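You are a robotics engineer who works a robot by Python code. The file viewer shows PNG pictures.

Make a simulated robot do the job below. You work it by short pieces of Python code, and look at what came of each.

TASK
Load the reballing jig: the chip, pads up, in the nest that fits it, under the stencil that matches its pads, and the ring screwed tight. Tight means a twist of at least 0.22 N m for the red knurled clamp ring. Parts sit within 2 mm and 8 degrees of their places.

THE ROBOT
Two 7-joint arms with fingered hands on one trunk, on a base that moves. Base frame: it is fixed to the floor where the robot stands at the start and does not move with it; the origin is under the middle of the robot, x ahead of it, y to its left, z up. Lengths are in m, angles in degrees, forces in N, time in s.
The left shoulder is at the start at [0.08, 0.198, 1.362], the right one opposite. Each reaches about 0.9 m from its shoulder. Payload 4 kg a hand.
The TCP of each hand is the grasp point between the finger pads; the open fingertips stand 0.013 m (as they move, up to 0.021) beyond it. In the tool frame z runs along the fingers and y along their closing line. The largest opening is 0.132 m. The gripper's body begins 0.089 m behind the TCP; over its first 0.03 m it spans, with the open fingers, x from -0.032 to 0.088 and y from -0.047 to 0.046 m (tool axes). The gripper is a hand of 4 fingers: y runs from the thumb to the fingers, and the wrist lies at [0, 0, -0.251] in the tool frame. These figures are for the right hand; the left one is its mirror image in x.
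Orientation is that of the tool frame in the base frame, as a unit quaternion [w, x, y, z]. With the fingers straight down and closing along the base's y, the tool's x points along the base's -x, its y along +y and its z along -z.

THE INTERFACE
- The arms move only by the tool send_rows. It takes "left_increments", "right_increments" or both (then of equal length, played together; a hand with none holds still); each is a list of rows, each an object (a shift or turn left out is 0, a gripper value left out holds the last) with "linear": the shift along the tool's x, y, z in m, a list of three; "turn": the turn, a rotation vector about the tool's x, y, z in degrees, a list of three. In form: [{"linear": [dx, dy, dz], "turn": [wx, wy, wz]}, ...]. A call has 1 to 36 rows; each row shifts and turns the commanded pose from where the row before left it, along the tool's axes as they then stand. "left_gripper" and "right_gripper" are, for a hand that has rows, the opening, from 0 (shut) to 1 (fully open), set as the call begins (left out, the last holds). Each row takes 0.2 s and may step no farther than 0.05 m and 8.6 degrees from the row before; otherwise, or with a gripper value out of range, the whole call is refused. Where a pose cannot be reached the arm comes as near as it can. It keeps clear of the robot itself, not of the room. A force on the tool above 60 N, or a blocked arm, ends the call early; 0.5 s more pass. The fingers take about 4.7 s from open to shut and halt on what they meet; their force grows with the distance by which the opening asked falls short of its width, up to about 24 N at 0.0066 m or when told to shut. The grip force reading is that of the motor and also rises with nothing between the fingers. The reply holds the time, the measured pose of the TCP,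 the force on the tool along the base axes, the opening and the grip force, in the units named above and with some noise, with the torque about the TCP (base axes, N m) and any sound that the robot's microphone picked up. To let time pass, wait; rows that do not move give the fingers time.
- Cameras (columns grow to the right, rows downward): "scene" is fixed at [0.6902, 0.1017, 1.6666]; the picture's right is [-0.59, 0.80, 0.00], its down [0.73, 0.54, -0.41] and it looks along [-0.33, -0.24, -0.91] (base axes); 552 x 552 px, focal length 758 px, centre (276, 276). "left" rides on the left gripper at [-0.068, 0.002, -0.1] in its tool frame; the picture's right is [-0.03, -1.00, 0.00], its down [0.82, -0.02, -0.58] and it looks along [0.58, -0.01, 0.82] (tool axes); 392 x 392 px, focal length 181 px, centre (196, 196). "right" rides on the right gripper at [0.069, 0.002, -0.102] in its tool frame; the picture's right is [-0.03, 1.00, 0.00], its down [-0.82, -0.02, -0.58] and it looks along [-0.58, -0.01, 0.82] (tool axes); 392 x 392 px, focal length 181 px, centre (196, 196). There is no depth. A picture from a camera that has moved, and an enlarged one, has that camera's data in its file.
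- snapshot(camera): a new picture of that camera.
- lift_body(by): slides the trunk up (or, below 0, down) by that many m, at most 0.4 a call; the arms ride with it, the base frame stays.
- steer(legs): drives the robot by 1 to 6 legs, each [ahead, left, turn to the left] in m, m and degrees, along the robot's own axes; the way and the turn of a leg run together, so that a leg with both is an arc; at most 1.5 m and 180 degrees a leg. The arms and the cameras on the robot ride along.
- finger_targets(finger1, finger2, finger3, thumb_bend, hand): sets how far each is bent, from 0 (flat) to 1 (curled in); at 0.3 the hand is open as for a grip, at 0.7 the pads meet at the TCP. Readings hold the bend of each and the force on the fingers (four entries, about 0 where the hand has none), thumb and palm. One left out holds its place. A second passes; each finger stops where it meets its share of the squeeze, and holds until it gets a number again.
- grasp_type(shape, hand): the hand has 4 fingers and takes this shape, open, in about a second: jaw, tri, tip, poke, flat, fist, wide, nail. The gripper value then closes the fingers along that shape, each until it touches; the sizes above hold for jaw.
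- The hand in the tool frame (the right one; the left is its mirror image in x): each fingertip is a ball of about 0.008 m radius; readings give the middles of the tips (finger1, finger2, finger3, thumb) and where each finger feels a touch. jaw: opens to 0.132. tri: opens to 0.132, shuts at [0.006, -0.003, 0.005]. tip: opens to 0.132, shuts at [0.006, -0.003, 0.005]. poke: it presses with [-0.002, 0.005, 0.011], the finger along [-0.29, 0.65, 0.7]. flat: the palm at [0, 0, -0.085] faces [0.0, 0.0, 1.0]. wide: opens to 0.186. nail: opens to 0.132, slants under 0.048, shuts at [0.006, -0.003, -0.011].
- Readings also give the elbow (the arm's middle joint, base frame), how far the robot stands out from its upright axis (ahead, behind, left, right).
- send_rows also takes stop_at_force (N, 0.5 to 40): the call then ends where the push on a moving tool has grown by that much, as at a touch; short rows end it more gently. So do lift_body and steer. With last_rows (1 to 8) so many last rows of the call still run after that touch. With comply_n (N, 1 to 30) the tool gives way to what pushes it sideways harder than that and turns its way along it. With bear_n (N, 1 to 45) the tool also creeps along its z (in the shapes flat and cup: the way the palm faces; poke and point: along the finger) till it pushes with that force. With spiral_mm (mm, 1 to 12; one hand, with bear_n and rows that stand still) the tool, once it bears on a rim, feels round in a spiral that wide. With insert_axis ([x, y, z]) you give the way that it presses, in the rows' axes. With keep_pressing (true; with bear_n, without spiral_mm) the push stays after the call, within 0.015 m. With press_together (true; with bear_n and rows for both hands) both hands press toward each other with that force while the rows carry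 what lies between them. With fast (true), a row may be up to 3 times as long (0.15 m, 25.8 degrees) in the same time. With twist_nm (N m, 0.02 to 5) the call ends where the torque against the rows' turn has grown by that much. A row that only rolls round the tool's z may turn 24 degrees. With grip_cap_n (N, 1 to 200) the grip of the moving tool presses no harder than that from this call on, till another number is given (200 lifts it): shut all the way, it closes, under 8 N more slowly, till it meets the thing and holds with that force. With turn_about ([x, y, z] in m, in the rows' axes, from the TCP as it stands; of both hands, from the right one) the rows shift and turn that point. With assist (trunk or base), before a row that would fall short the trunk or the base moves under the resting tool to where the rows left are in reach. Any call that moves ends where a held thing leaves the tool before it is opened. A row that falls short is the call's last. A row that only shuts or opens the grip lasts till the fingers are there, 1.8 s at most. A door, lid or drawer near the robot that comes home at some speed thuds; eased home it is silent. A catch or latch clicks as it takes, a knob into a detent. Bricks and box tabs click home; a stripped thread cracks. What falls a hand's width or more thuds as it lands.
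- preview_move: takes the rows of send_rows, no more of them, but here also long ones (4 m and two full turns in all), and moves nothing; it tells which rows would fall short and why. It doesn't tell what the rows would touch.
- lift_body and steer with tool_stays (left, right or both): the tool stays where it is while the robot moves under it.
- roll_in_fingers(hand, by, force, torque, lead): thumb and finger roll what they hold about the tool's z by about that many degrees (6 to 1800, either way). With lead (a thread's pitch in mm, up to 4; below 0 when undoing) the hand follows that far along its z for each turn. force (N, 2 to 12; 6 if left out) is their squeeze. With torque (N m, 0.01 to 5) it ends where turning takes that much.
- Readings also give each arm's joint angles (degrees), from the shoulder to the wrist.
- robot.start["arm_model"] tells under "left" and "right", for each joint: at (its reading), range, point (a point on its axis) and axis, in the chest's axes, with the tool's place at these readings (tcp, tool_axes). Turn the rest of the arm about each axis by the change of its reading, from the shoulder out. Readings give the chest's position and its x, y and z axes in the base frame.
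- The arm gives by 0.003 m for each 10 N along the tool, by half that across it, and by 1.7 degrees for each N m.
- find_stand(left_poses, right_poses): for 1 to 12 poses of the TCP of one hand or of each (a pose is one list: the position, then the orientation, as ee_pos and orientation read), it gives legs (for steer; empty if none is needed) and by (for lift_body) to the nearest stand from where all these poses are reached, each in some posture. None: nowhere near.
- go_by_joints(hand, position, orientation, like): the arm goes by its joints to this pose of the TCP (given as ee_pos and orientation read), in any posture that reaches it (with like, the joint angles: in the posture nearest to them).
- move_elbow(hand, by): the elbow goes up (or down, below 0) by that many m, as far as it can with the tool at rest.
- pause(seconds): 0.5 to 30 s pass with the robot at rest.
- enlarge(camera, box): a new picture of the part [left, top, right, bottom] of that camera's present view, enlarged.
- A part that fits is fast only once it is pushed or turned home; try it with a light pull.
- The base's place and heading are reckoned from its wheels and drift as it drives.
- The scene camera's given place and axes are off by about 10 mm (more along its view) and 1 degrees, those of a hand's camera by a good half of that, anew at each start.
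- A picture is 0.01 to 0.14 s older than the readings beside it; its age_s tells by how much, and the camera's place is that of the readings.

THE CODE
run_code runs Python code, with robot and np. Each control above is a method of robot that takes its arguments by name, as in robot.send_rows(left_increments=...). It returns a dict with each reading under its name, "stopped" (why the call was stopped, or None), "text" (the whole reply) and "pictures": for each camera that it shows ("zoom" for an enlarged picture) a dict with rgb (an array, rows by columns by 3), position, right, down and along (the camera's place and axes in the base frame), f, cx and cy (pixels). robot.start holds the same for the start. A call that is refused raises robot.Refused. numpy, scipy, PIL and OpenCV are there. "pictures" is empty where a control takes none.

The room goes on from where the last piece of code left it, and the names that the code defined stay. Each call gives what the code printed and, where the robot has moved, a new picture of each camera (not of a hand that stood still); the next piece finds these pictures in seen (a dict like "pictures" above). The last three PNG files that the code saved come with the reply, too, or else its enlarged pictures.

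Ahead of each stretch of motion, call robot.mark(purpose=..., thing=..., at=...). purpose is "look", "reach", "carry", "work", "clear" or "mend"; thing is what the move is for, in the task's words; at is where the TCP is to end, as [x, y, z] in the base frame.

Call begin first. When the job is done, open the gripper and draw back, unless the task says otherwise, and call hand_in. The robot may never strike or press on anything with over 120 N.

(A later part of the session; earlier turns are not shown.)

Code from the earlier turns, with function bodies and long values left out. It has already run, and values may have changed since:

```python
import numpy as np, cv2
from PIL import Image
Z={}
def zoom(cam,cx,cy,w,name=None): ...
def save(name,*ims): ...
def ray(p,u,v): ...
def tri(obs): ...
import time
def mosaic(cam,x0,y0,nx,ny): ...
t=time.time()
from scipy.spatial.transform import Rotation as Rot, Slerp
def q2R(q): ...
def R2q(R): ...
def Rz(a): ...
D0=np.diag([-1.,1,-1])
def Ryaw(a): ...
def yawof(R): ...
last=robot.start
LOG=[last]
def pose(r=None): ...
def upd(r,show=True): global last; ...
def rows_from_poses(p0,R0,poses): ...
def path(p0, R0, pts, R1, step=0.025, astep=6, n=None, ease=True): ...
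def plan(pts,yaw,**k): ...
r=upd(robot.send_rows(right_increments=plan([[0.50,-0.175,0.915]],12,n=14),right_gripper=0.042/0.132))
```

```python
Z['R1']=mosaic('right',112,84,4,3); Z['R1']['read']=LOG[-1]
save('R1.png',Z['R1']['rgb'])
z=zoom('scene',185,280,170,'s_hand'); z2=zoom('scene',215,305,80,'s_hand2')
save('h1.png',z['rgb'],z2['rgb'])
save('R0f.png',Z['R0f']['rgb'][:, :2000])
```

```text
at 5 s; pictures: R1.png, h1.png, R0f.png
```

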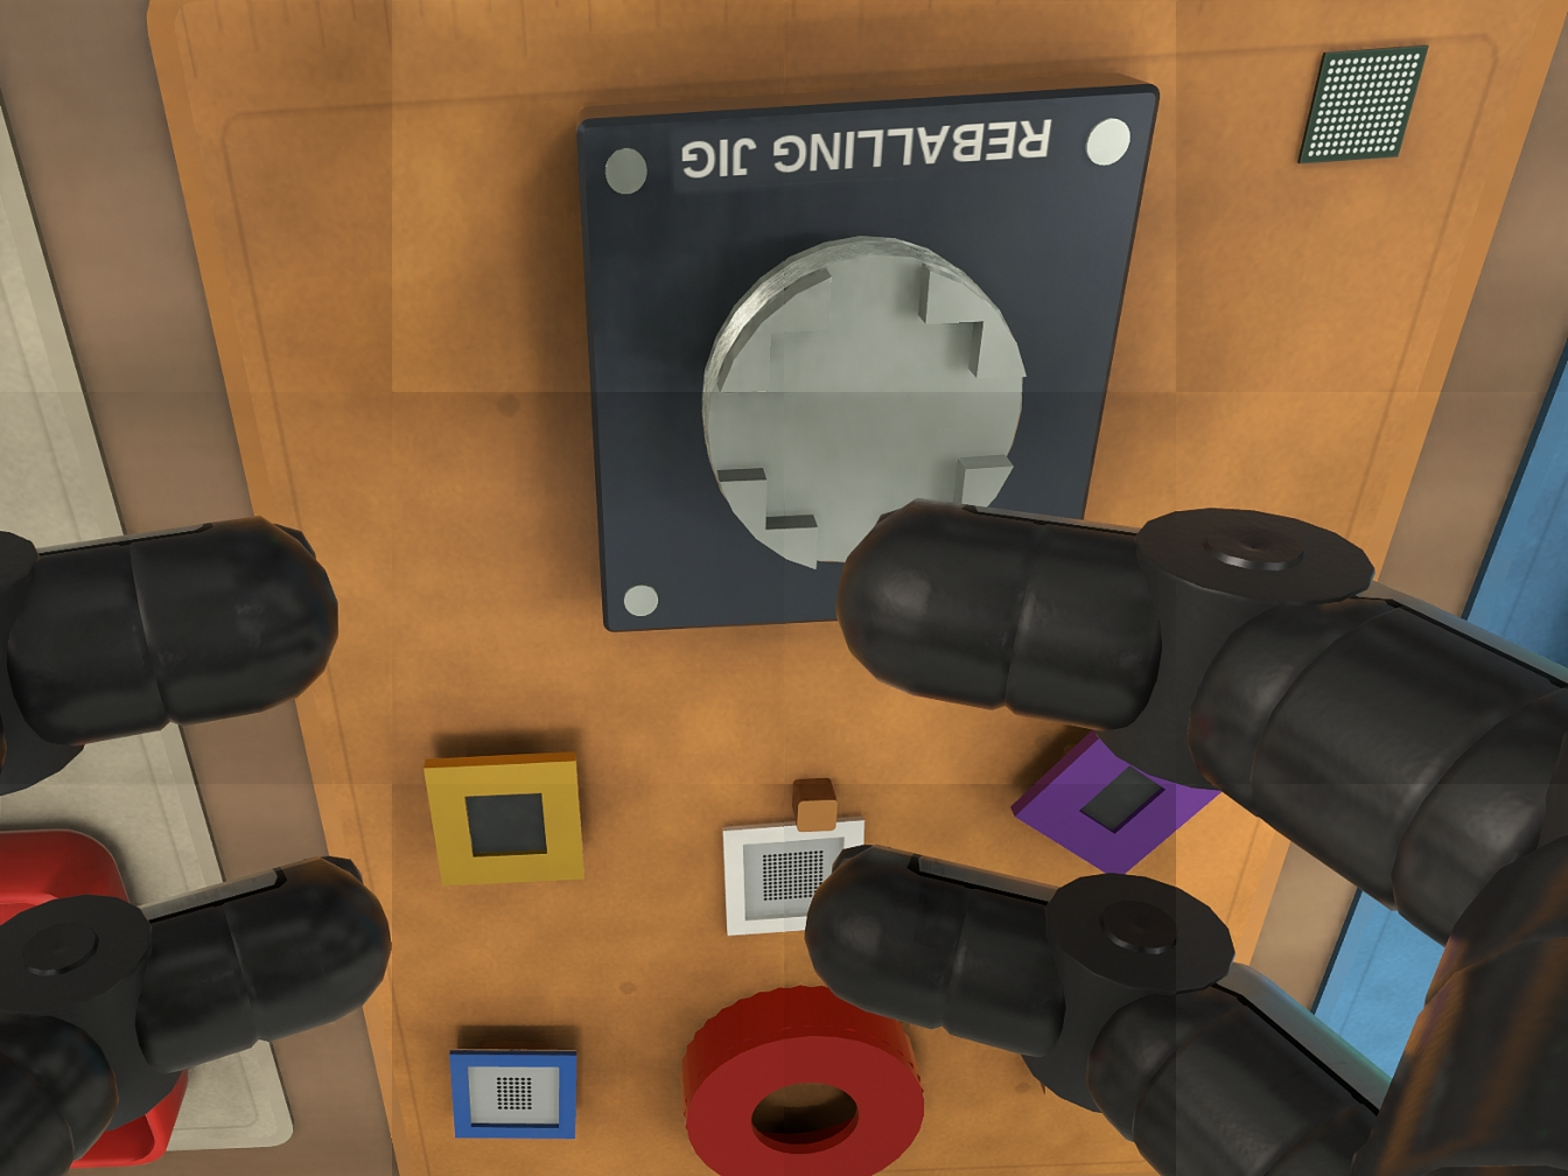

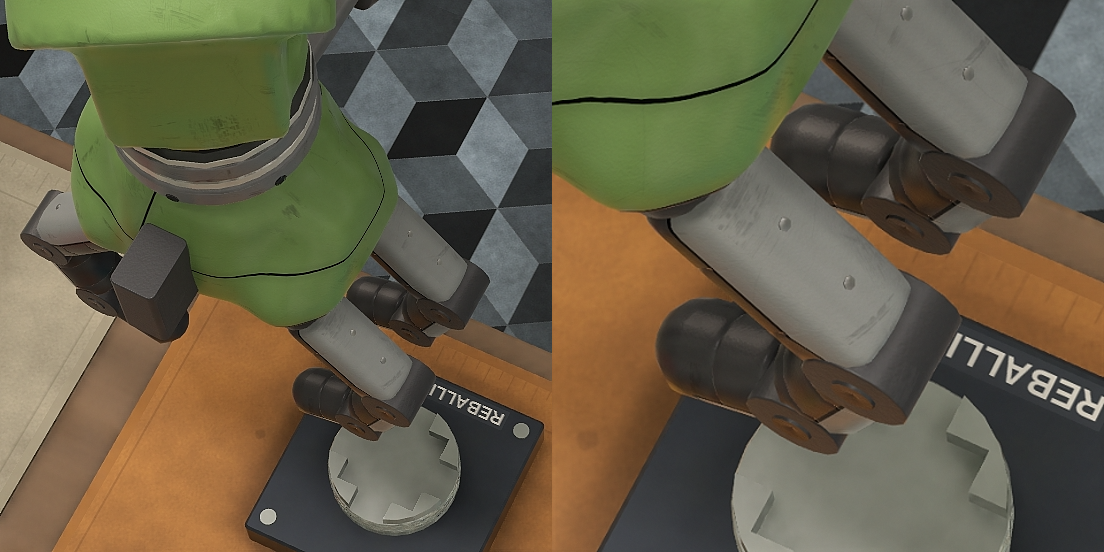

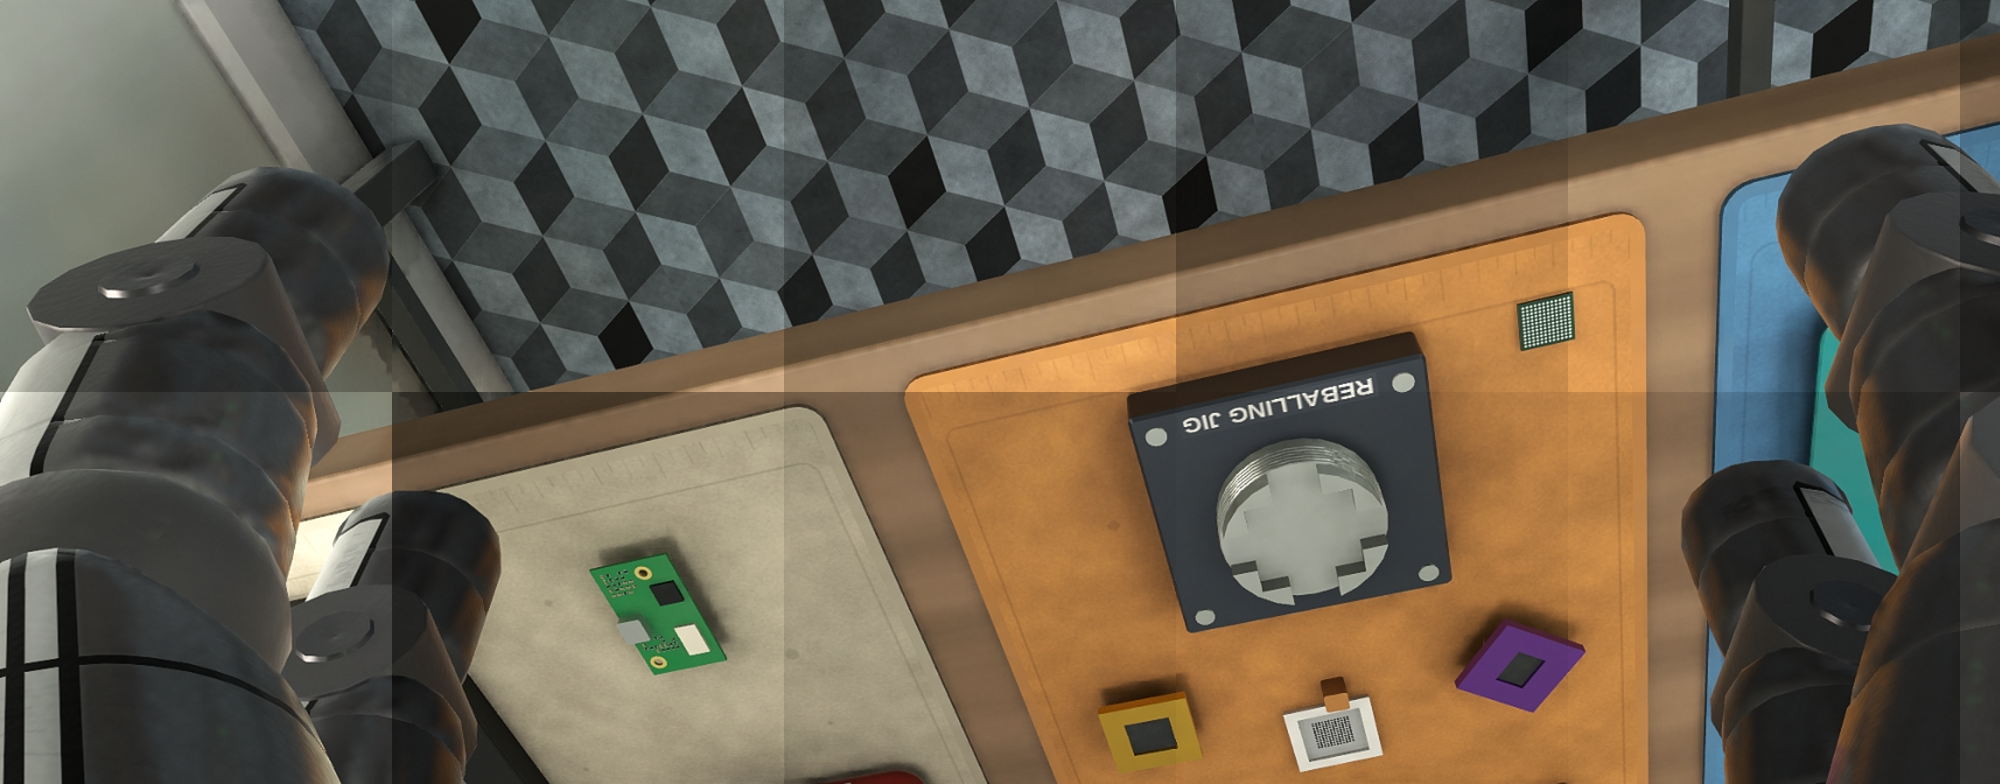

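```python
from scipy.ndimage import map_coordinates, gaussian_filter
from scipy.optimize import least_squares
def fimg(n):
    if 'fl' not in Z[n]: Z[n]['fl']=gaussian_filter(Z[n]['rgb'].astype(np.float32),(0.8,0.8,0))
    return Z[n]['fl']
def samp(im,P):
    return np.stack([map_coordinates(im[...,c],[P[...,1]-0.5,P[...,0]-0.5],order=1,mode='nearest') for c in range(3)],-1)
def edgepts(n,B,N,w):
    im=fimg(n); s=np.arange(-w,w+0.01,0.25)
    P=B[:,None,:]+s[None,:,None]*N[:,None,:]
    V=samp(im,P); G=np.linalg.norm(V[:,4:]-V[:,:-4],axis=-1); sm=s[2:-2]
    out=[]
    for i in range(len(B)):
        k=G[i].argmax(); m=(np.abs(sm-sm[k])<=1.5); g=np.maximum(G[i]-0.5*G[i,k],0)*m
        out.append(B[i]+N[i]*(g@sm)/g.sum())
    return np.array(out)
def fitedge(n,a,b,w=4,t0=0.12,t1=0.88):
    a=np.array(a,float);b=np.array(b,float);d=(b-a)/np.linalg.norm(b-a);nn=np.array([-d[1],d[0]])
    B=a+np.linspace(t0,t1,30)[:,None]*(b-a)
    P=edgepts(n,B,np.tile(nn,(30,1)),w); keep=np.ones(len(P),bool)
    for _ in range(4):
        c=P[keep].mean(0); nv=np.linalg.svd(P[keep]-c)[2][1]; e=np.abs((P-c)@nv); keep=e<max(0.3,2*np.median(e))
    return np.r_[nv,-nv@c]
def fitquad(n,C,w=4):
    for it in range(2):
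        L=[fitedge(n,C[i],C[(i+1)%4],w if it==0 else 2.5) for i in range(4)]
        C=[(lambda x:x[:2]/x[2])(np.cross(L[i-1],L[i])) for i in range(4)]
    return np.array(C)
def fitdot(n,c,r):
    c=np.array(c,float); a=np.linspace(0,2*np.pi,48,endpoint=False); N=np.c_[np.cos(a),np.sin(a)]
    P=edgepts(n,c+r*N,N,0.4*r)
    return np.array(cv2.fitEllipse(P.astype(np.float32))[0])
F={}
def addq(n,name,C,w=4):
    Q=fitquad(n,C,w); print(n,name,np.abs(Q-np.array(C)).max().round(1),end='; ')
    for l,q in zip('ABCD',Q): F.setdefault(n,{})[name+l]=q
def addd(n,name,c,r):
    q=fitdot(n,c,r); F.setdefault(n,{})[name]=q; print(n,name,(q-c).round(1),end='; ')
for l,c in zip('ABCD',[(894.5,209.5),(1203,346),(1051,648),(735.5,504.5)]): addd('S0','s'+l,c,15)
addq('S0','y',[(456,575),(591,637),(517,771),(382,708)],3)
addq('S0','yi',[(471,623),(539,654),(502,723),(433,690)],3)
addq('S0','w',[(667,833),(807,891),(741,1033),(600,973)],3)
addq('S0','c',[(1376,404),(1443,432),(1413,496),(1346,467)],3)
addq('S0','b',[(223,945),(355,1021),(265,1159),(134,1083)],3)
addq('S0','p',[(949,910),(1087,838),(1158,974),(1018,1047)],3)
for l,c in zip('ABCD',[(274.5,241),(521,186.5),(546.5,377),(323,421)]): addd('R0','s'+l,c,10)
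addq('R0','y',[(217,516),(304,502),(320,562),(235,576)],3)
addq('R0','w',[(402,517),(488,502),(501,559),(417,575)],3)
addq('R0','c',[(636,107),(691,96),(693,143),(639,154)],3)
addq('R0','b',[(259,666),(339,659),(347,711),(270,718)],2.5)
for l,c in zip('ABD',[(626,170.5),(1108,141.5),(641,600.5)]): addd('R1','s'+l,c,22 if l!='D' else 16.5)
addq('R1','y',[(425,768),(577,761),(584,879),(442,885)],3)
addq('R1','yi',[(466,797),(541,793),(547,853),(474,857)],3)
addq('R1','c',[(1324,53),(1428,45),(1397,156),(1298,162)],3)
addq('R1','b',[(450,1053),(577,1054),(575,1138),(456,1138)],2.5)
F['R1']['wA']=np.array([722.5,829.]);F['R1']['wD']=np.array([727,935.5])
def camR(p): 
    M=np.c_[p['right'],p['down'],p['along']]; U,_,V=np.linalg.svd(M); return U@V
def proj(p,o,R,X):
    Y=(np.asarray(X)-o)@R; return np.stack([p['cx']+p['f']*Y[...,0]/Y[...,2],p['cy']+p['f']*Y[...,1]/Y[...,2]],-1)
for n in ['R0','R1']:
    p,R=pose(Z[n]['read']); print('\n',n,R.T@(Z[n]['position']-p),'\n',R.T@camR(Z[n]))
names=sorted({k for n in F for k in F[n] if sum(k in F[m] for m in F)>1})
views=list(F)
X0=np.array([tri([(n,*F[n][k]) for n in views if k in F[n]])[0] for k in names])
def unpack(x):
    cams={}
    he=x[:6]
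    for i,n in enumerate(views):
        e=x[6+6*i:12+6*i]; R=camR(Z[n]); o=Z[n]['position']
        if n[0]=='R':
            o=o+R@he[:3]; R=R@Rot.from_rotvec(he[3:]).as_matrix()
        cams[n]=(o+e[:3],Rot.from_rotvec(e[3:]).as_matrix()@R)
    return cams,dict(zip(names,x[6+6*len(views):].reshape(-1,3)))
def res(x):
    cams,P=unpack(x); r=[]
    for n in views:
        for k in F[n]:
            if k in P: r+=list((proj(Z[n],*cams[n],P[k])-F[n][k])/0.6)
    r+=list(x[:3]/0.004)+list(x[3:6]/0.01)
    for i,n in enumerate(views):
        e=x[6+6*i:12+6*i]
        r+=list(e[:3]/(0.0007 if n[0]=='R' else 0.012))+list(e[3:]/(0.003 if n[0]=='R' else 0.017))
    for g in ['s','y','b','w','c']:
        zz=np.array([P[g+l][2] for l in 'ABCD']); r+=list((zz-zz.mean())/0.0001)
    return np.array(r)
s=least_squares(res,np.r_[np.zeros(6+6*len(views)),X0.ravel()],loss='soft_l1',x_scale=1e-3)
cams,P=unpack(s.x); print(s.cost,s.x[:6+6*len(views)].reshape(-1,6))
def desc(Q):
    Q=np.array(Q); d=(Q[3]-Q[0]+Q[2]-Q[1]); e=(Q[1]-Q[0]+Q[2]-Q[3])
    return Q.mean(0),'sides',np.array([np.linalg.norm(Q[i]-Q[i-1]) for i in range(4)])*1000,'yaw %.1f %.1f'%(np.degrees(np.arctan2(d[1],d[0])),np.degrees(np.arctan2(-e[0],e[1])))
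for g in ['s','y','yi','b','w','c']: print(g,*desc([P[g+l] for l in 'ABCD']))
```

```text
S0 sA [0.1 0.3]; S0 sB [ 0.1 -0.1]; S0 sC [0.2 0.4]; S0 sD [0.1 0.3]; S0 y 1.3; S0 yi 1.4; S0 w 1.2; S0 c 1.9; S0 b 1.7; S0 p 1.2; R0 sA [-0.2  0.3]; R0 sB [0.5 0.3]; R0 sC [0.6 0.2]; R0 sD [0.5 0.5]; R0 y 2.8; R0 w 2.3; R0 c 3.4; R0 b 3.4; R1 sA [0.1 0.7]; R1 sB [0.5 0.5]; R1 sD [0.1 0.2]; R1 y 1.3; R1 yi 1.3; R1 c 1.9; R1 b 1.4; 
 R0 [ 0.0699  0.0018 -0.1015] 
 [[-0.0279 -0.8153 -0.5784]
 [ 0.9996 -0.0228 -0.016 ]
 [-0.0001 -0.5786  0.8156]]

 R1 [ 0.0707  0.002  -0.0989] 
 [[-0.0237 -0.814  -0.5804]
 [ 0.9997 -0.0188 -0.0146]
 [ 0.001  -0.5806  0.8142]]
41.80812861616286 [[-0.0003 -0.0019 -0.0001  0.0003 -0.     -0.0012]
 [ 0.005  -0.0012  0.0112  0.0074  0.0101  0.0307]
 [-0.0001  0.0001 -0.0004  0.0004 -0.0003  0.0008]
 [ 0.0001 -0.0001  0.0004 -0.0005  0.0002 -0.0007]]
s [ 0.4881 -0.1323  0.811 ] sides [70.1256 70.0902 70.1386 70.0711] yaw 13.4 13.4
y [ 0.5865 -0.1746  0.8082] sides [30.1578 30.2085 30.1202 30.1451] yaw 13.4 13.5
yi [ 0.5865 -0.1746  0.8083] sides [15.5041 15.4919 15.4758 15.4311] yaw 13.5 13.4
b [ 0.6699 -0.161   0.8063] sides [30.1448 30.2066 30.1781 30.147 ] yaw 9.5 9.3
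w [ 0.5976 -0.1095  0.7982] sides [30.2796 30.2628 30.2122 30.2824] yaw 15.7 15.6
c [ 0.4353 -0.0648  0.7967] sides [15.25   15.2701 15.2276 15.3042] yaw 14.0 14.1
at 5 s; pictures: none, as the robot has not moved
```

```python
print(r['pictures'].keys())
for nm,p in [('seen',seen['right']),('mos',Z['R1']),('snap',robot.snapshot(camera='right')['pictures']['right'])]+[('reply',v) for k,v in r['pictures'].items() if k=='right']:
    print(nm,p['position'],p['right'],p['along'],p['age_s'])
AM=robot.start['arm_model']['right']
def fk(r):
    q=np.array(r['right_joint angles'])-np.array(AM['at'])
    p=np.array(AM['tcp']);R=np.array(AM['tool_axes']).T
    for i in range(6,-1,-1):
        a=np.array(AM['axis'][i]);a=a/np.linalg.norm(a);M=Rot.from_rotvec(a*q[i],degrees=True).as_matrix();c=np.array(AM['point'][i])
        p=c+M@(p-c);R=M@R
    C=np.array(r['chest axes']).T
    return np.array(r['chest position'])+C@p,C@R
for x in LOG:
    p,R=fk(x);print(p,yawof(R),R[:,2],x['right_ee_pos'],x['chest position'],x['chest axes'][2])
r2=upd(robot.pause(seconds=0.5)); p,R=fk(r2);print(p,yawof(R),R[:,2],r2['chest position'],r2['chest axes'][2])
p=robot.snapshot(camera='right')['pictures']['right'];print(p['position'],p['right'],p['along'])
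```

```text
dict_keys([])
seen [ 0.4318 -0.1853  1.0155] [-0.1776  0.984   0.0015] [ 0.5664  0.1035 -0.8176] 0.094
mos [ 0.4318 -0.1853  1.0155] [-0.1776  0.984   0.0015] [ 0.5664  0.1035 -0.8176] 0.094
snap [ 0.4318 -0.1853  1.0155] [-0.1776  0.984   0.0015] [ 0.5664  0.1035 -0.8176] 0.094
[ 0.3369 -0.1927  1.0147] -0.01061461983267743 [ 0.      0.0003 -1.    ] [0.3377, -0.1936, 1.0138] [0.0012, -0.0003, 1.362] [0.0006, -0.0001, 1.0]
[ 0.3369 -0.1927  1.0147] -0.01061461983267743 [ 0.      0.0003 -1.    ] [0.3377, -0.1936, 1.0138] [0.0012, -0.0003, 1.362] [0.0006, -0.0001, 1.0]
[ 0.4994 -0.1724  0.9165] 11.65138069907117 [-0.0028  0.001  -1.    ] [0.5008, -0.1729, 0.9162] [0.0021, 0.0006, 1.3634] [0.0015, -0.0001, 1.0]
t 5.3 stopped None pos [ 0.4995 -0.1731  0.915 ] yaw 11.59 zax [-0.0062  0.0014 -1.    ] F [0.9, 0.7, -0.3] T [0.01, 0.0, 0.02] gap 0.039 gf 0.1 ff [0.1, 0.0, 0.1, 0.0, 0.0, 0.0]
   tips [[0.0182, 0.0293, -0.0106], [-0.0174, 0.029, -0.0111], [-0.0176, -0.0287, -0.0107], [0.0185, -0.0294, -0.0112]] joints [-3.2, -11.2, 60.0, 58.0, 128.9, 136.1, 30.4]
    ['right_mean force: [-0.05, -0.02, 0.11]']
[ 0.4999 -0.1733  0.9172] 11.672435481433821 [-0.0019  0.0006 -1.    ] [0.002, 0.0006, 1.3634] [0.0014, -0.0001, 1.0]
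[ 0.4317 -0.1867  1.0169] [-0.1777  0.9841  0.002 ] [ 0.5662  0.1039 -0.8177]
at 5 s; pictures: scene
```

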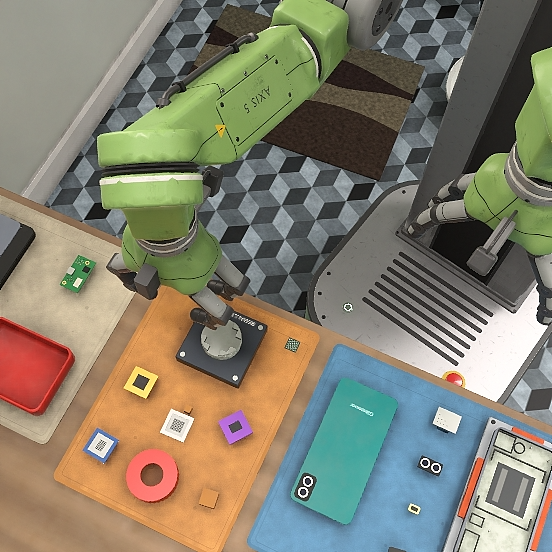

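```python
c0=np.mean([P['s'+l] for l in 'ABCD'],0); sc=70/70.1
MAP={k:c0+(v-c0)*sc for k,v in P.items()}
CAM={n:(c0+(o-c0)*sc,R) for n,(o,R) in cams.items()}
def cdir(p,uv):
    uv=np.asarray(uv,float); d=np.stack([(uv[...,0]-p['cx'])/p['f'],(uv[...,1]-p['cy'])/p['f'],np.ones(uv.shape[:-1])],-1); return d/np.linalg.norm(d,axis=-1,keepdims=True)
def tri2(obs):
    A=np.zeros((3,3));b=np.zeros(3);rs=[]
    for n,u,v in obs:
        o,R=CAM[n];d=R@cdir(Z[n],(u,v));M=np.eye(3)-np.outer(d,d);A+=M;b+=M@o;rs.append((o,M))
    X=np.linalg.solve(A,b)
    return X,np.array([1000*np.linalg.norm(M@(X-o)) for o,M in rs]).round(2)
def onz(n,uv,z):
    o,R=CAM[n];d=cdir(Z[n],uv)@R.T;return o+d*((z-o[2])/d[...,2])[...,None]
def crop(n,c,w,s=3,marks=()):
    im=Image.fromarray(Z[n]['rgb']).crop((int(c[0]-w/2),int(c[1]-w/2),int(c[0]-w/2)+w,int(c[1]-w/2)+w)).resize((int(w*s),int(w*s)),Image.BICUBIC)
    a=np.array(im)
    for m in marks: cv2.circle(a,(int(round((m[0]-int(c[0]-w/2))*s)),int(round((m[1]-int(c[1]-w/2))*s))),2,(255,0,255),-1)
    return a
def conefit(n,c,r,a0,a1,w=12):
    a=np.radians(np.linspace(a0,a1,40));N=np.c_[np.cos(a),np.sin(a)]
    E=edgepts(n,np.array(c)+r*N,N,w);D=cdir(Z[n],E);keep=np.ones(len(D),bool)
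    for _ in range(3):
        x=np.linalg.lstsq(D[keep],np.ones(keep.sum()),rcond=None)[0];e=np.abs(D@x-1);keep=e<3*np.median(e)
    ca=1/np.linalg.norm(x);return x*ca,np.arccos(ca),E
TI={};ims=[]
for k,(c,r_,a0,a1) in {'f1':((935,597),98,100,225),'f2':((885,925),79,110,215),'f3':((311,937),79,-40,70),'th':((241,613),97,-35,80)}.items():
    d,al,E=conefit('R1',c,r_,a0,a1);TI[k]=(d,al);print(k,d,np.degrees(al),0.008/np.sin(al));ims.append(crop('R1',c,260,2,E))
save('a.png',*ims)
save('b.png',crop('R1',(862,402),360,2.5),crop('S0',(968,410),300,3))
save('c.png',crop('R0',(420,326),200,4))
```

```text
f1 [ 0.2593 -0.1383  0.9558] 4.014950115721534 0.11425835022677024
f2 [0.2315 0.1117 0.9664] 3.7200425987459793 0.12330193107986576
f3 [-0.2114  0.1229  0.9696] 3.4172852381773584 0.1342112444829897
th [-0.2613 -0.1259  0.957 ] 4.076989638928439 0.11252255051794197
at 5 s; pictures: b.png, c.png
```

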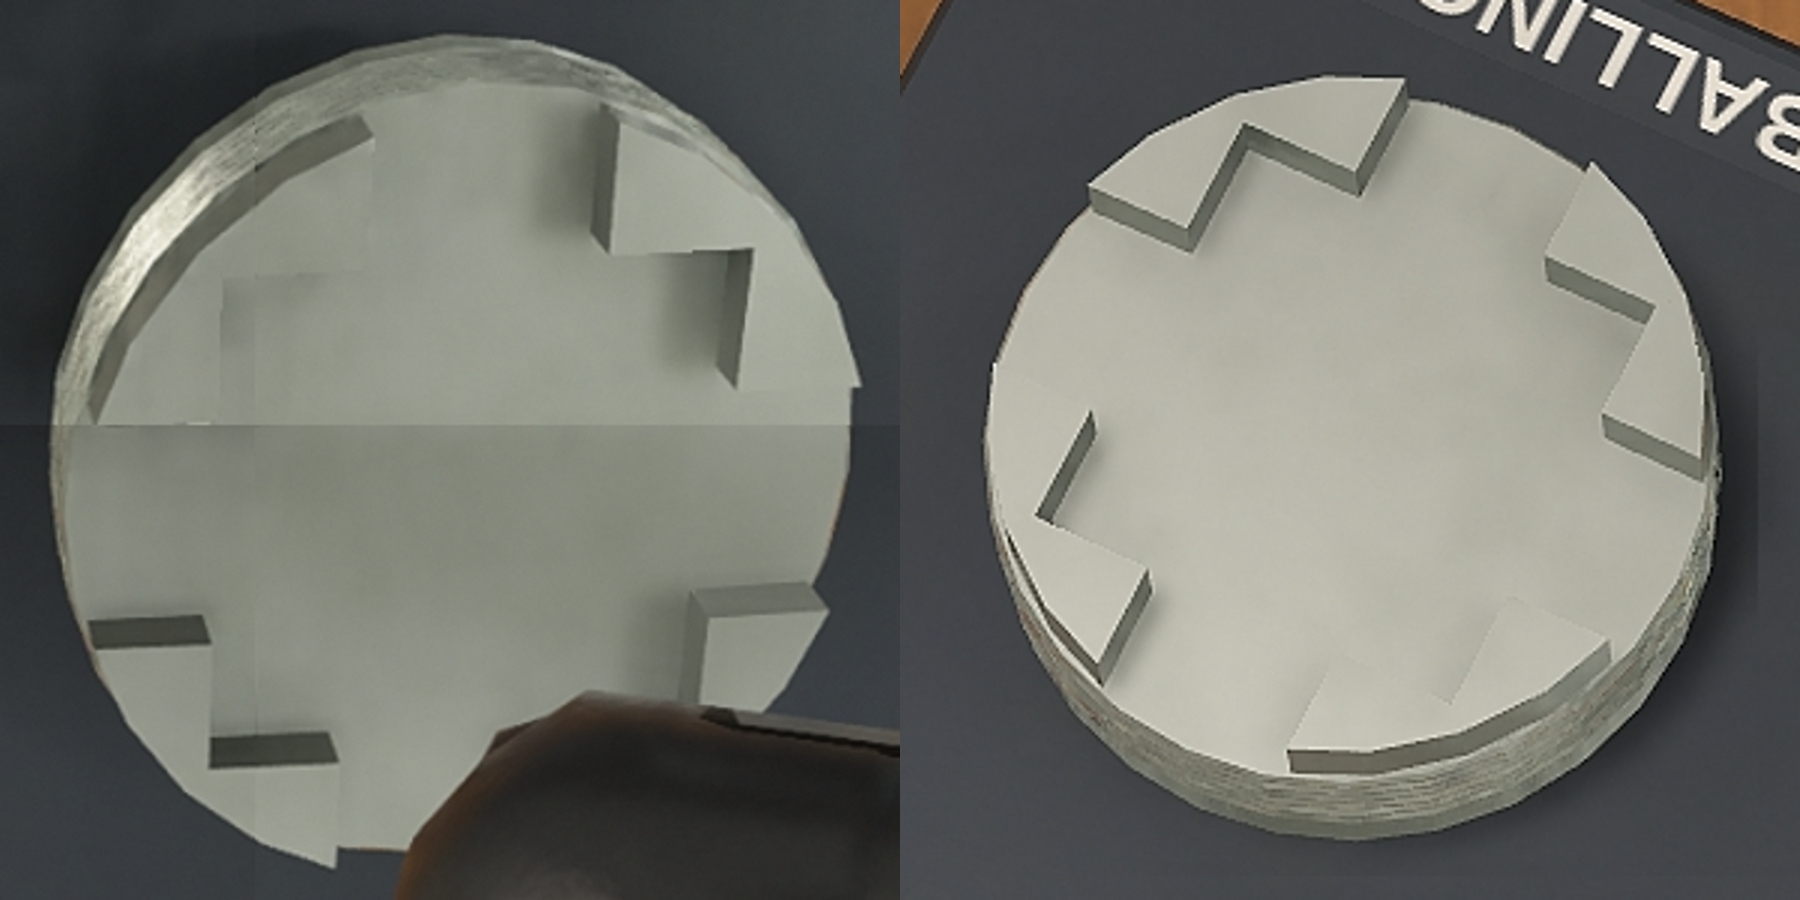

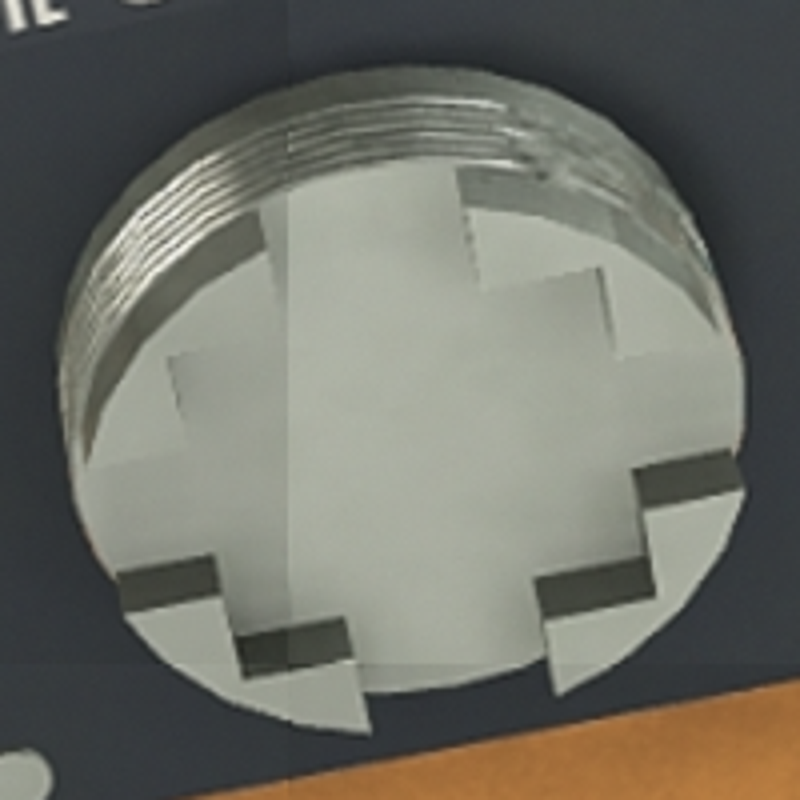

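```python
S=lambda u,v:('S0',818+(u-900)/3,260+v/3)
A1=lambda u,v:('R1',682+u/2.5,222+v/2.5)
A0=lambda u,v:('R0',320+u/4,226+v/4)
JY=13.4
def jl(X): return ((X-c0)@Rz(JY)*1000).round(2)
for k,o in {'A':[S(1244,123),A1(222,279),A0(168,357)],'B':[S(1655,303),A1(753,248),A0(604,267)],'C':[S(1449,703),A0(656,595)],'D':[S(1035,515),A1(210,768),A0(243,679)],
 'e1t':[S(1148,566),A1(339,763),A0(353,658)],'e1b':[S(1152,588),A1(329,732),A0(346,617)],'e2t':[S(1092,409),A1(211,643),A0(221,594)],'e2b':[S(1096,432),A1(202,615),A0(214,553)],
 'o1t':[S(1098,661),A1(335,868),A0(371,736)],'o2t':[S(1702,458),A1(861,385)],'e3t':[S(1602,414),A1(737,388),A0(615,358)],'e4t':[S(1545,257),A1(610,255),A0(481,291)]}.items():
    X,e=tri2(o);print(k,X,jl(X),e);MAP['lug'+k]=X
# other heights
for k,o in {'matB':[('S0',722,351),('R1',509,404),('R0',231.5,329.5)],'matspot2':[('S0',451,1006),('R1',628.5,988),('R0',362,613.5)],
  'cubetop':[('S0',767,832),('R1',817,815),('R0',454,507)],'blocktop':[('S0',893,1369),('R0',668,620)]}.items():
    X,e=tri2(o);print(k,X,jl(X),e);MAP[k]=X
for g in ['s','y','yi','b','w','c']: print(g,*desc([MAP[g+l] for l in 'ABCD']),jl(desc([MAP[g+l] for l in 'ABCD'])[0]))
# thickness of yellow
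for dz in [0.002,0.003,0.004,0.005]: print(dz,proj(Z['R1'],*CAM['R1'],MAP['yB']-[0,0,dz]),proj(Z['R1'],*CAM['R1'],MAP['bB']-[0,0,dz]))
# camera in the tool frame from the tips
RCT=np.mean([pose(Z[n]['read'])[1].T@CAM[n][1] for n in ['R0','R1']]+[fk(Z[n]['read'])[1].T@CAM[n][1] for n in ['R0','R1']],0);U,_,V=np.linalg.svd(RCT);RCT=U@V
tp={'f1':[0.018,0.0291,-0.0109],'f2':[-0.018,0.0291,-0.0109],'f3':[-0.018,-0.0291,-0.0109],'th':[0.018,-0.0291,-0.0109]}
A=np.zeros((3,3));b=np.zeros(3)
for k in tp:
    d=RCT@TI[k][0];M=np.eye(3)-np.outer(d,d);A+=M;b+=M@np.array(tp[k])
PCT=np.linalg.solve(A,b);print(RCT,PCT)
for k in tp:
    d=RCT@TI[k][0];print(k,(np.eye(3)-np.outer(d,d))@(tp[k]-PCT),np.linalg.norm(tp[k]-PCT),np.linalg.norm(tp[k]-PCT)*np.sin(TI[k][1]))
save('t1.png',*ims)
save('t2.png',crop('R1',(505,815),200,4),crop('R1',(795,860),200,4))
```

```text
A [ 0.4769 -0.1506  0.8275] [-15.19 -15.21  16.56] [0.05 0.06 0.05]
B [ 0.4697 -0.121   0.8277] [-15.27  15.22  16.75] [0.03 0.11 0.12]
C [ 0.4994 -0.1141  0.8272] [15.25 15.09 16.22] [0.02 0.02]
D [ 0.5064 -0.1436  0.8274] [ 15.17 -15.2   16.48] [0.04 0.06 0.02]
e1t [ 0.5046 -0.1356  0.8275] [15.23 -7.01 16.5 ] [0.09 0.01 0.09]
e1b [ 0.5045 -0.1356  0.8228] [15.16 -6.98 11.89] [0.02 0.03 0.03]
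e2t [ 0.4984 -0.1456  0.8273] [  6.97 -15.3   16.3 ] [0.07 0.06 0.1 ]
e2b [ 0.4984 -0.1456  0.8226] [  6.94 -15.32  11.63] [0.01 0.03 0.02]
o1t [ 0.5116 -0.1338  0.8278] [22.51 -6.94 16.85] [0.1  0.15 0.16]
o2t [ 0.4761 -0.1119  0.8272] [-6.94 22.63 16.26] [0.02 0.02]
e3t [ 0.4778 -0.1191  0.8272] [-6.99 15.24 16.28] [0.12 0.18 0.22]
e4t [ 0.4717 -0.129   0.8274] [-15.21   6.99  16.44] [0.13 0.12 0.2 ]
matB [ 0.5042 -0.1866  0.7965] [  3.11 -56.52 -14.43] [0.05 0.04 0.09]
matspot2 [ 0.6382 -0.1387  0.7962] [144.54 -41.07 -14.77] [0.02 0.21 0.2 ]
cubetop [ 0.5756 -0.1116  0.804 ] [89.89 -0.14 -6.94] [0.12 0.17 0.27]
blocktop [ 0.6377 -0.027   0.802 ] [169.91  67.78  -8.99] [0.08 0.08]
s [ 0.4881 -0.1323  0.811 ] sides [70.0256 69.9902 70.0386 69.9712] yaw 13.4 13.4 [0. 0. 0.]
y [ 0.5863 -0.1746  0.8082] sides [30.1148 30.1654 30.0772 30.1021] yaw 13.4 13.5 [ 85.76 -63.88  -2.71]
yi [ 0.5863 -0.1746  0.8083] sides [15.482  15.4698 15.4537 15.4091] yaw 13.5 13.4 [ 85.76 -63.89  -2.69]
b [ 0.6697 -0.161   0.8063] sides [30.1018 30.1636 30.1351 30.104 ] yaw 9.5 9.3 [169.99 -69.96  -4.63]
w [ 0.5975 -0.1096  0.7982] sides [30.2364 30.2196 30.1691 30.2392] yaw 15.7 15.6 [111.63  -3.24 -12.76]
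c [ 0.4354 -0.0649  0.7967] sides [15.2283 15.2483 15.2059 15.2824] yaw 14.0 14.1 [-35.66  77.8  -14.2 ]
0.002 [576.1482 755.4524] [ 576.5372 1049.2901]
0.003 [576.1849 752.6508] [ 576.5667 1046.1637]
0.004 [576.2214 749.8674] [ 576.5961 1043.0542]
0.005 [576.2576 747.1019] [ 576.6252 1039.9615]
[[-0.0245 -0.8156 -0.5781]
 [ 0.9997 -0.0195 -0.015 ]
 [ 0.001  -0.5783  0.8159]] [ 0.0676  0.0012 -0.1056]
f1 [-0.0003  0.0005 -0.0003] 0.11050510513926029 0.007737209922596584
f2 [ 0.0001 -0.0002  0.0001] 0.13068119577054527 0.008478776909724133
f3 [ 0.0004 -0.0004  0.0003] 0.13122282201472973 0.007821867535479787
th [-0.0002  0.     -0.0001] 0.11114509593917686 0.00790206730491446
at 5 s; pictures: t2.png
```

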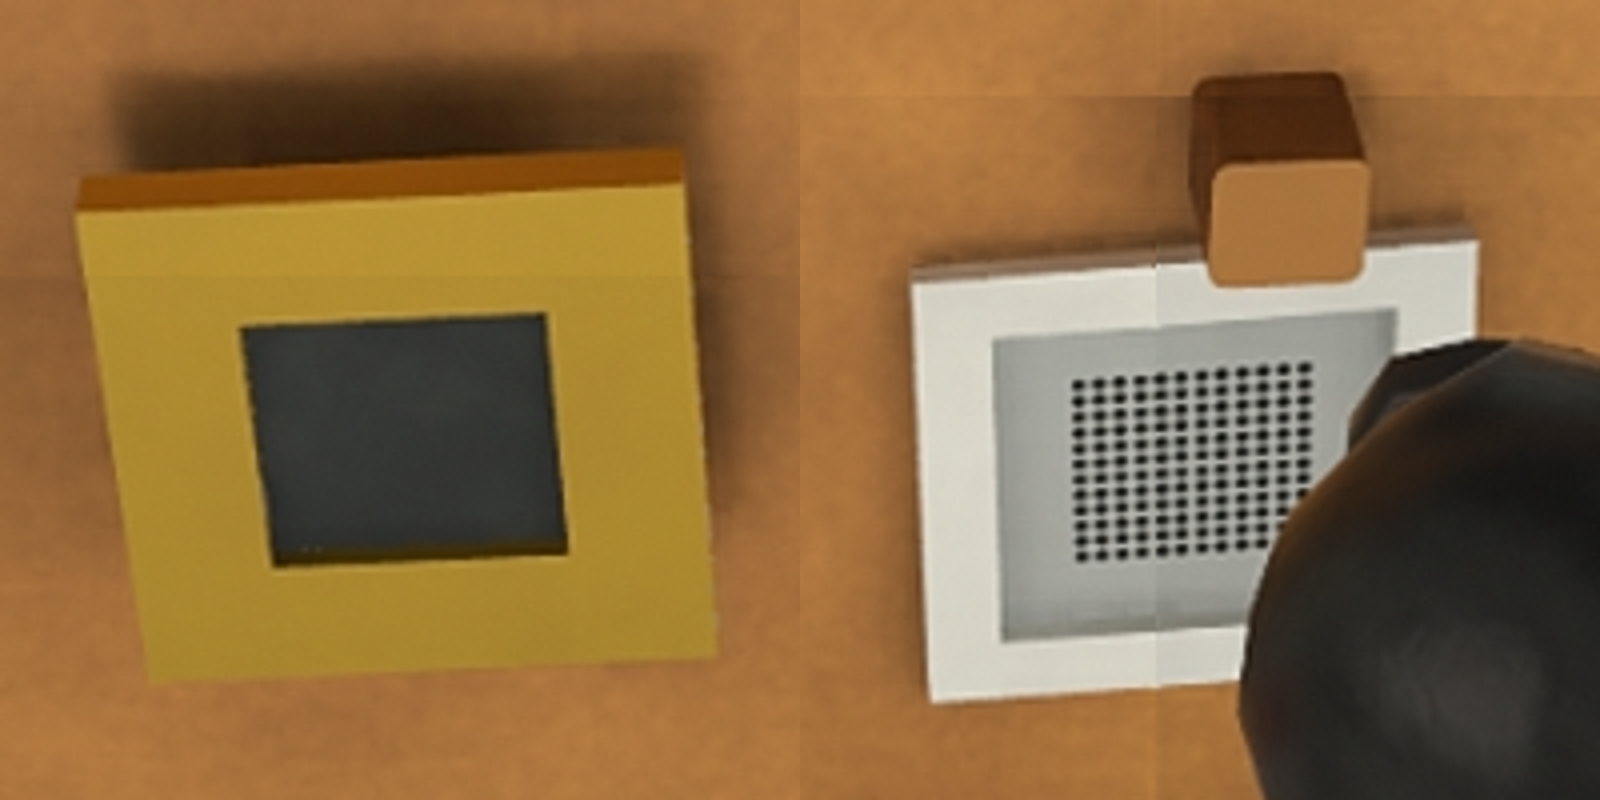

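```python
def gam(a,g=0.5): return (255*(a/255.)**g).astype(np.uint8)
cs={'th':(260,590),'f1':(920,580),'f3':(320,930),'f2':(880,915)}
ii={k:gam(crop('R1',c,200,4)) for k,c in cs.items()}
Image.fromarray(np.vstack([np.hstack([ii['th'],ii['f1']]),np.hstack([ii['f3'],ii['f2']])])).save('t1.png')
```

```text
at 5 s; pictures: t1.png
```

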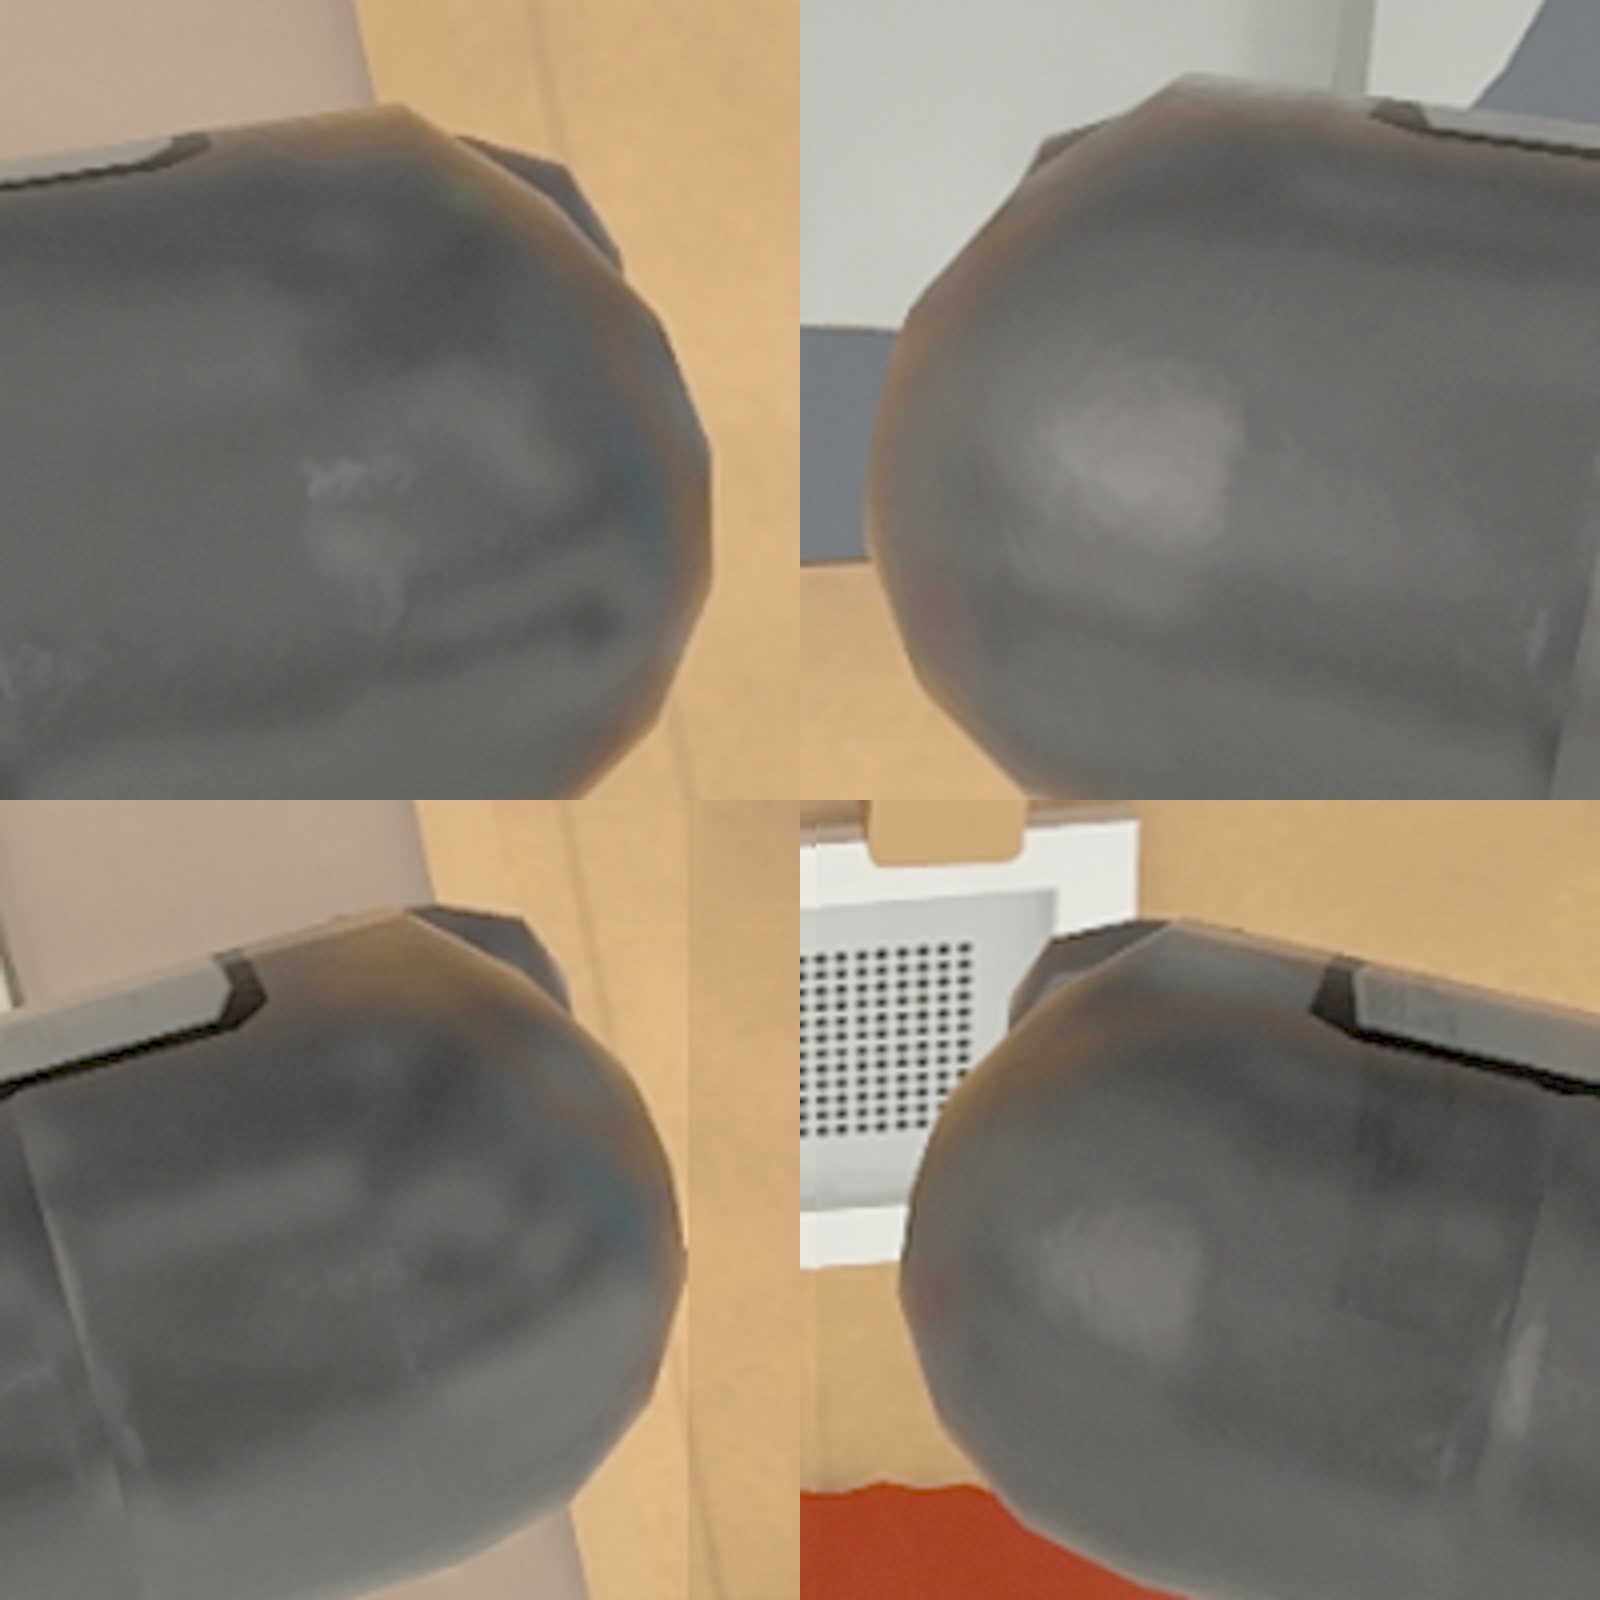

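```python
def rel(obs):
    A=np.zeros((3,3));b=np.zeros(3);rs=[]
    for k,u,v in obs:
        d0=RCT@TI[k][0]; c=PCT+d0*(d0@(np.array(tp[k])-PCT))
        o=PCT-c; d=RCT@cdir(Z['R1'],(u,v))
        if k in('th','f3'): o=o*[1,-1,1]; d=d*[1,-1,1]
        M=np.eye(3)-np.outer(d,d);A+=M;b+=M@o;rs.append((o,M))
    X=np.linalg.solve(A,b);return X*1000,np.array([1000*np.linalg.norm(M@(X-o)) for o,M in rs]).round(2)
o=[('th',301.5,531.5),('f3',351,859.5),('f1',881.75,514.5),('f2',843,849.5)]
print(rel(o),rel(o[:2]),rel(o[2:]))
print(rel([('th',315,553),('f3',361,876),('f2',833,865.5)]))
o=[('th',160+402/4,490+103/4),('f3',220+403/4,830+106/4),('f1',820+388/4,480+72/4),('f2',780+378/4,815+121/4)]
print(rel(o),rel(o[:2]),rel(o[2:]))
# joint cap centres
print(rel([('f1',1253,546),('f2',1139,923)]),rel([('f1',1253,546),('f2',1139,923),('f3',60,944)]))
```

```text
(array([ 4.1274, -3.5527,  8.1534]), array([0.54, 0.36, 0.5 , 0.33])) (array([ 3.5019, -3.378 ,  9.2672]), array([0.41, 0.41])) (array([ 4.7943, -3.7217,  6.9663]), array([0.37, 0.37]))
(array([ 1.899 , -4.5191,  8.2499]), array([0.41, 0.56, 0.19]))
(array([ 6.7952, -1.2015,  5.3866]), array([0.35, 0.29, 0.28, 0.25])) (array([ 6.3595, -1.0123,  6.2421]), array([0.28, 0.28])) (array([ 7.2519, -1.3818,  4.4928]), array([0.22, 0.22]))
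(array([ 9.1049, 19.4808, -9.8694]), array([0.41, 0.41])) (array([ 8.8425, 19.8221, -9.3118]), array([0.39, 0.48, 0.21]))
at 5 s; pictures: none, as the robot has not moved
```

```python
def tool_from_cam(n):
    o,R=CAM[n]; Rt=R@RCT.T; return o-Rt@PCT,Rt
G=np.array([0.018,0,-0.0028])
def show(n):
    p,R=tool_from_cam(n); g=p+R@G
    print(n,'tcp',p,'yaw %.2f'%yawof(R),'zax',R[:,2],'pinch',g,'local',jl(g)); return p,R
p0,R0=show('R1')
Yc=np.mean([MAP['y'+l] for l in 'ABCD'],0)
R1=Ryaw(13.45); tgt=Yc+[0,0,0.012]-R1@G
rows=rows_from_poses(p0,R0,path(p0,R0,[tgt+[0,0,0.05],tgt],R1,step=0.02))
print(tgt,len(rows))
robot.mark(purpose='reach',thing='yellow nest',at=[float(x) for x in tgt-[0,0,0.0137]])
r=upd(robot.send_rows(right_increments=rows,right_gripper=0.035/0.132))
```

```text
R1 tcp [ 0.4964 -0.1735  0.9087] yaw 11.65 zax [-0.0038  0.0007 -1.    ] pinch [ 0.4788 -0.1771  0.9116] local [-19.44 -41.42 100.62]
[ 0.6038 -0.1704  0.8174] 10
t 7.8 stopped None pos [ 0.6063 -0.1713  0.8275] yaw 13.67 zax [ 0.0042 -0.0015 -1.    ] F [-0.4, 0.1, -0.6] T [0.03, 0.03, -0.03] gap 0.0331 gf 0.1 ff [0.0, 0.1, 0.1, 0.0, 0.1, 0.0]
   tips [[0.018, 0.0248, -0.0117], [-0.0184, 0.0248, -0.0114], [-0.018, -0.0242, -0.0118], [0.0181, -0.0263, -0.0108]] joints [-2.9, 24.5, 25.3, 37.5, 146.7, 105.2, 46.1]
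    ["right joints allow a turn about the tool's z of: [120.0, -220.0]"]
at 8 s; pictures: scene, right
```

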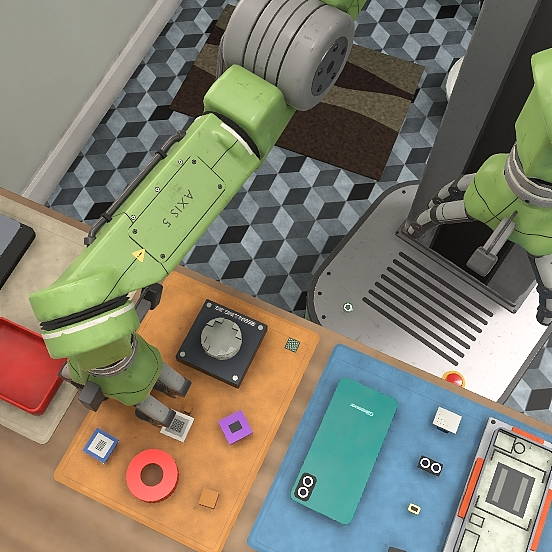

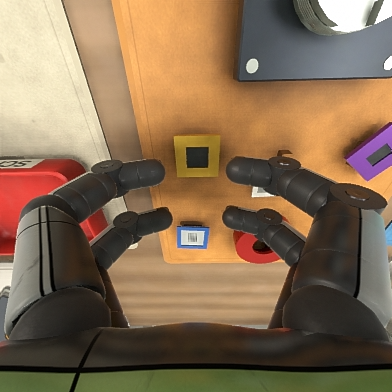

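```python
Z['R2']=mosaic('right',140,0,4,4); Z['R2']['read']=LOG[-1]
save('R2.png',Z['R2']['rgb'])
Z['S2']=mosaic('scene',100,340,1,1); CAM['S2']=CAM['S0']; save('S2.png',Z['S2']['rgb'])
```

```text
at 8 s; pictures: R2.png, S2.png
```

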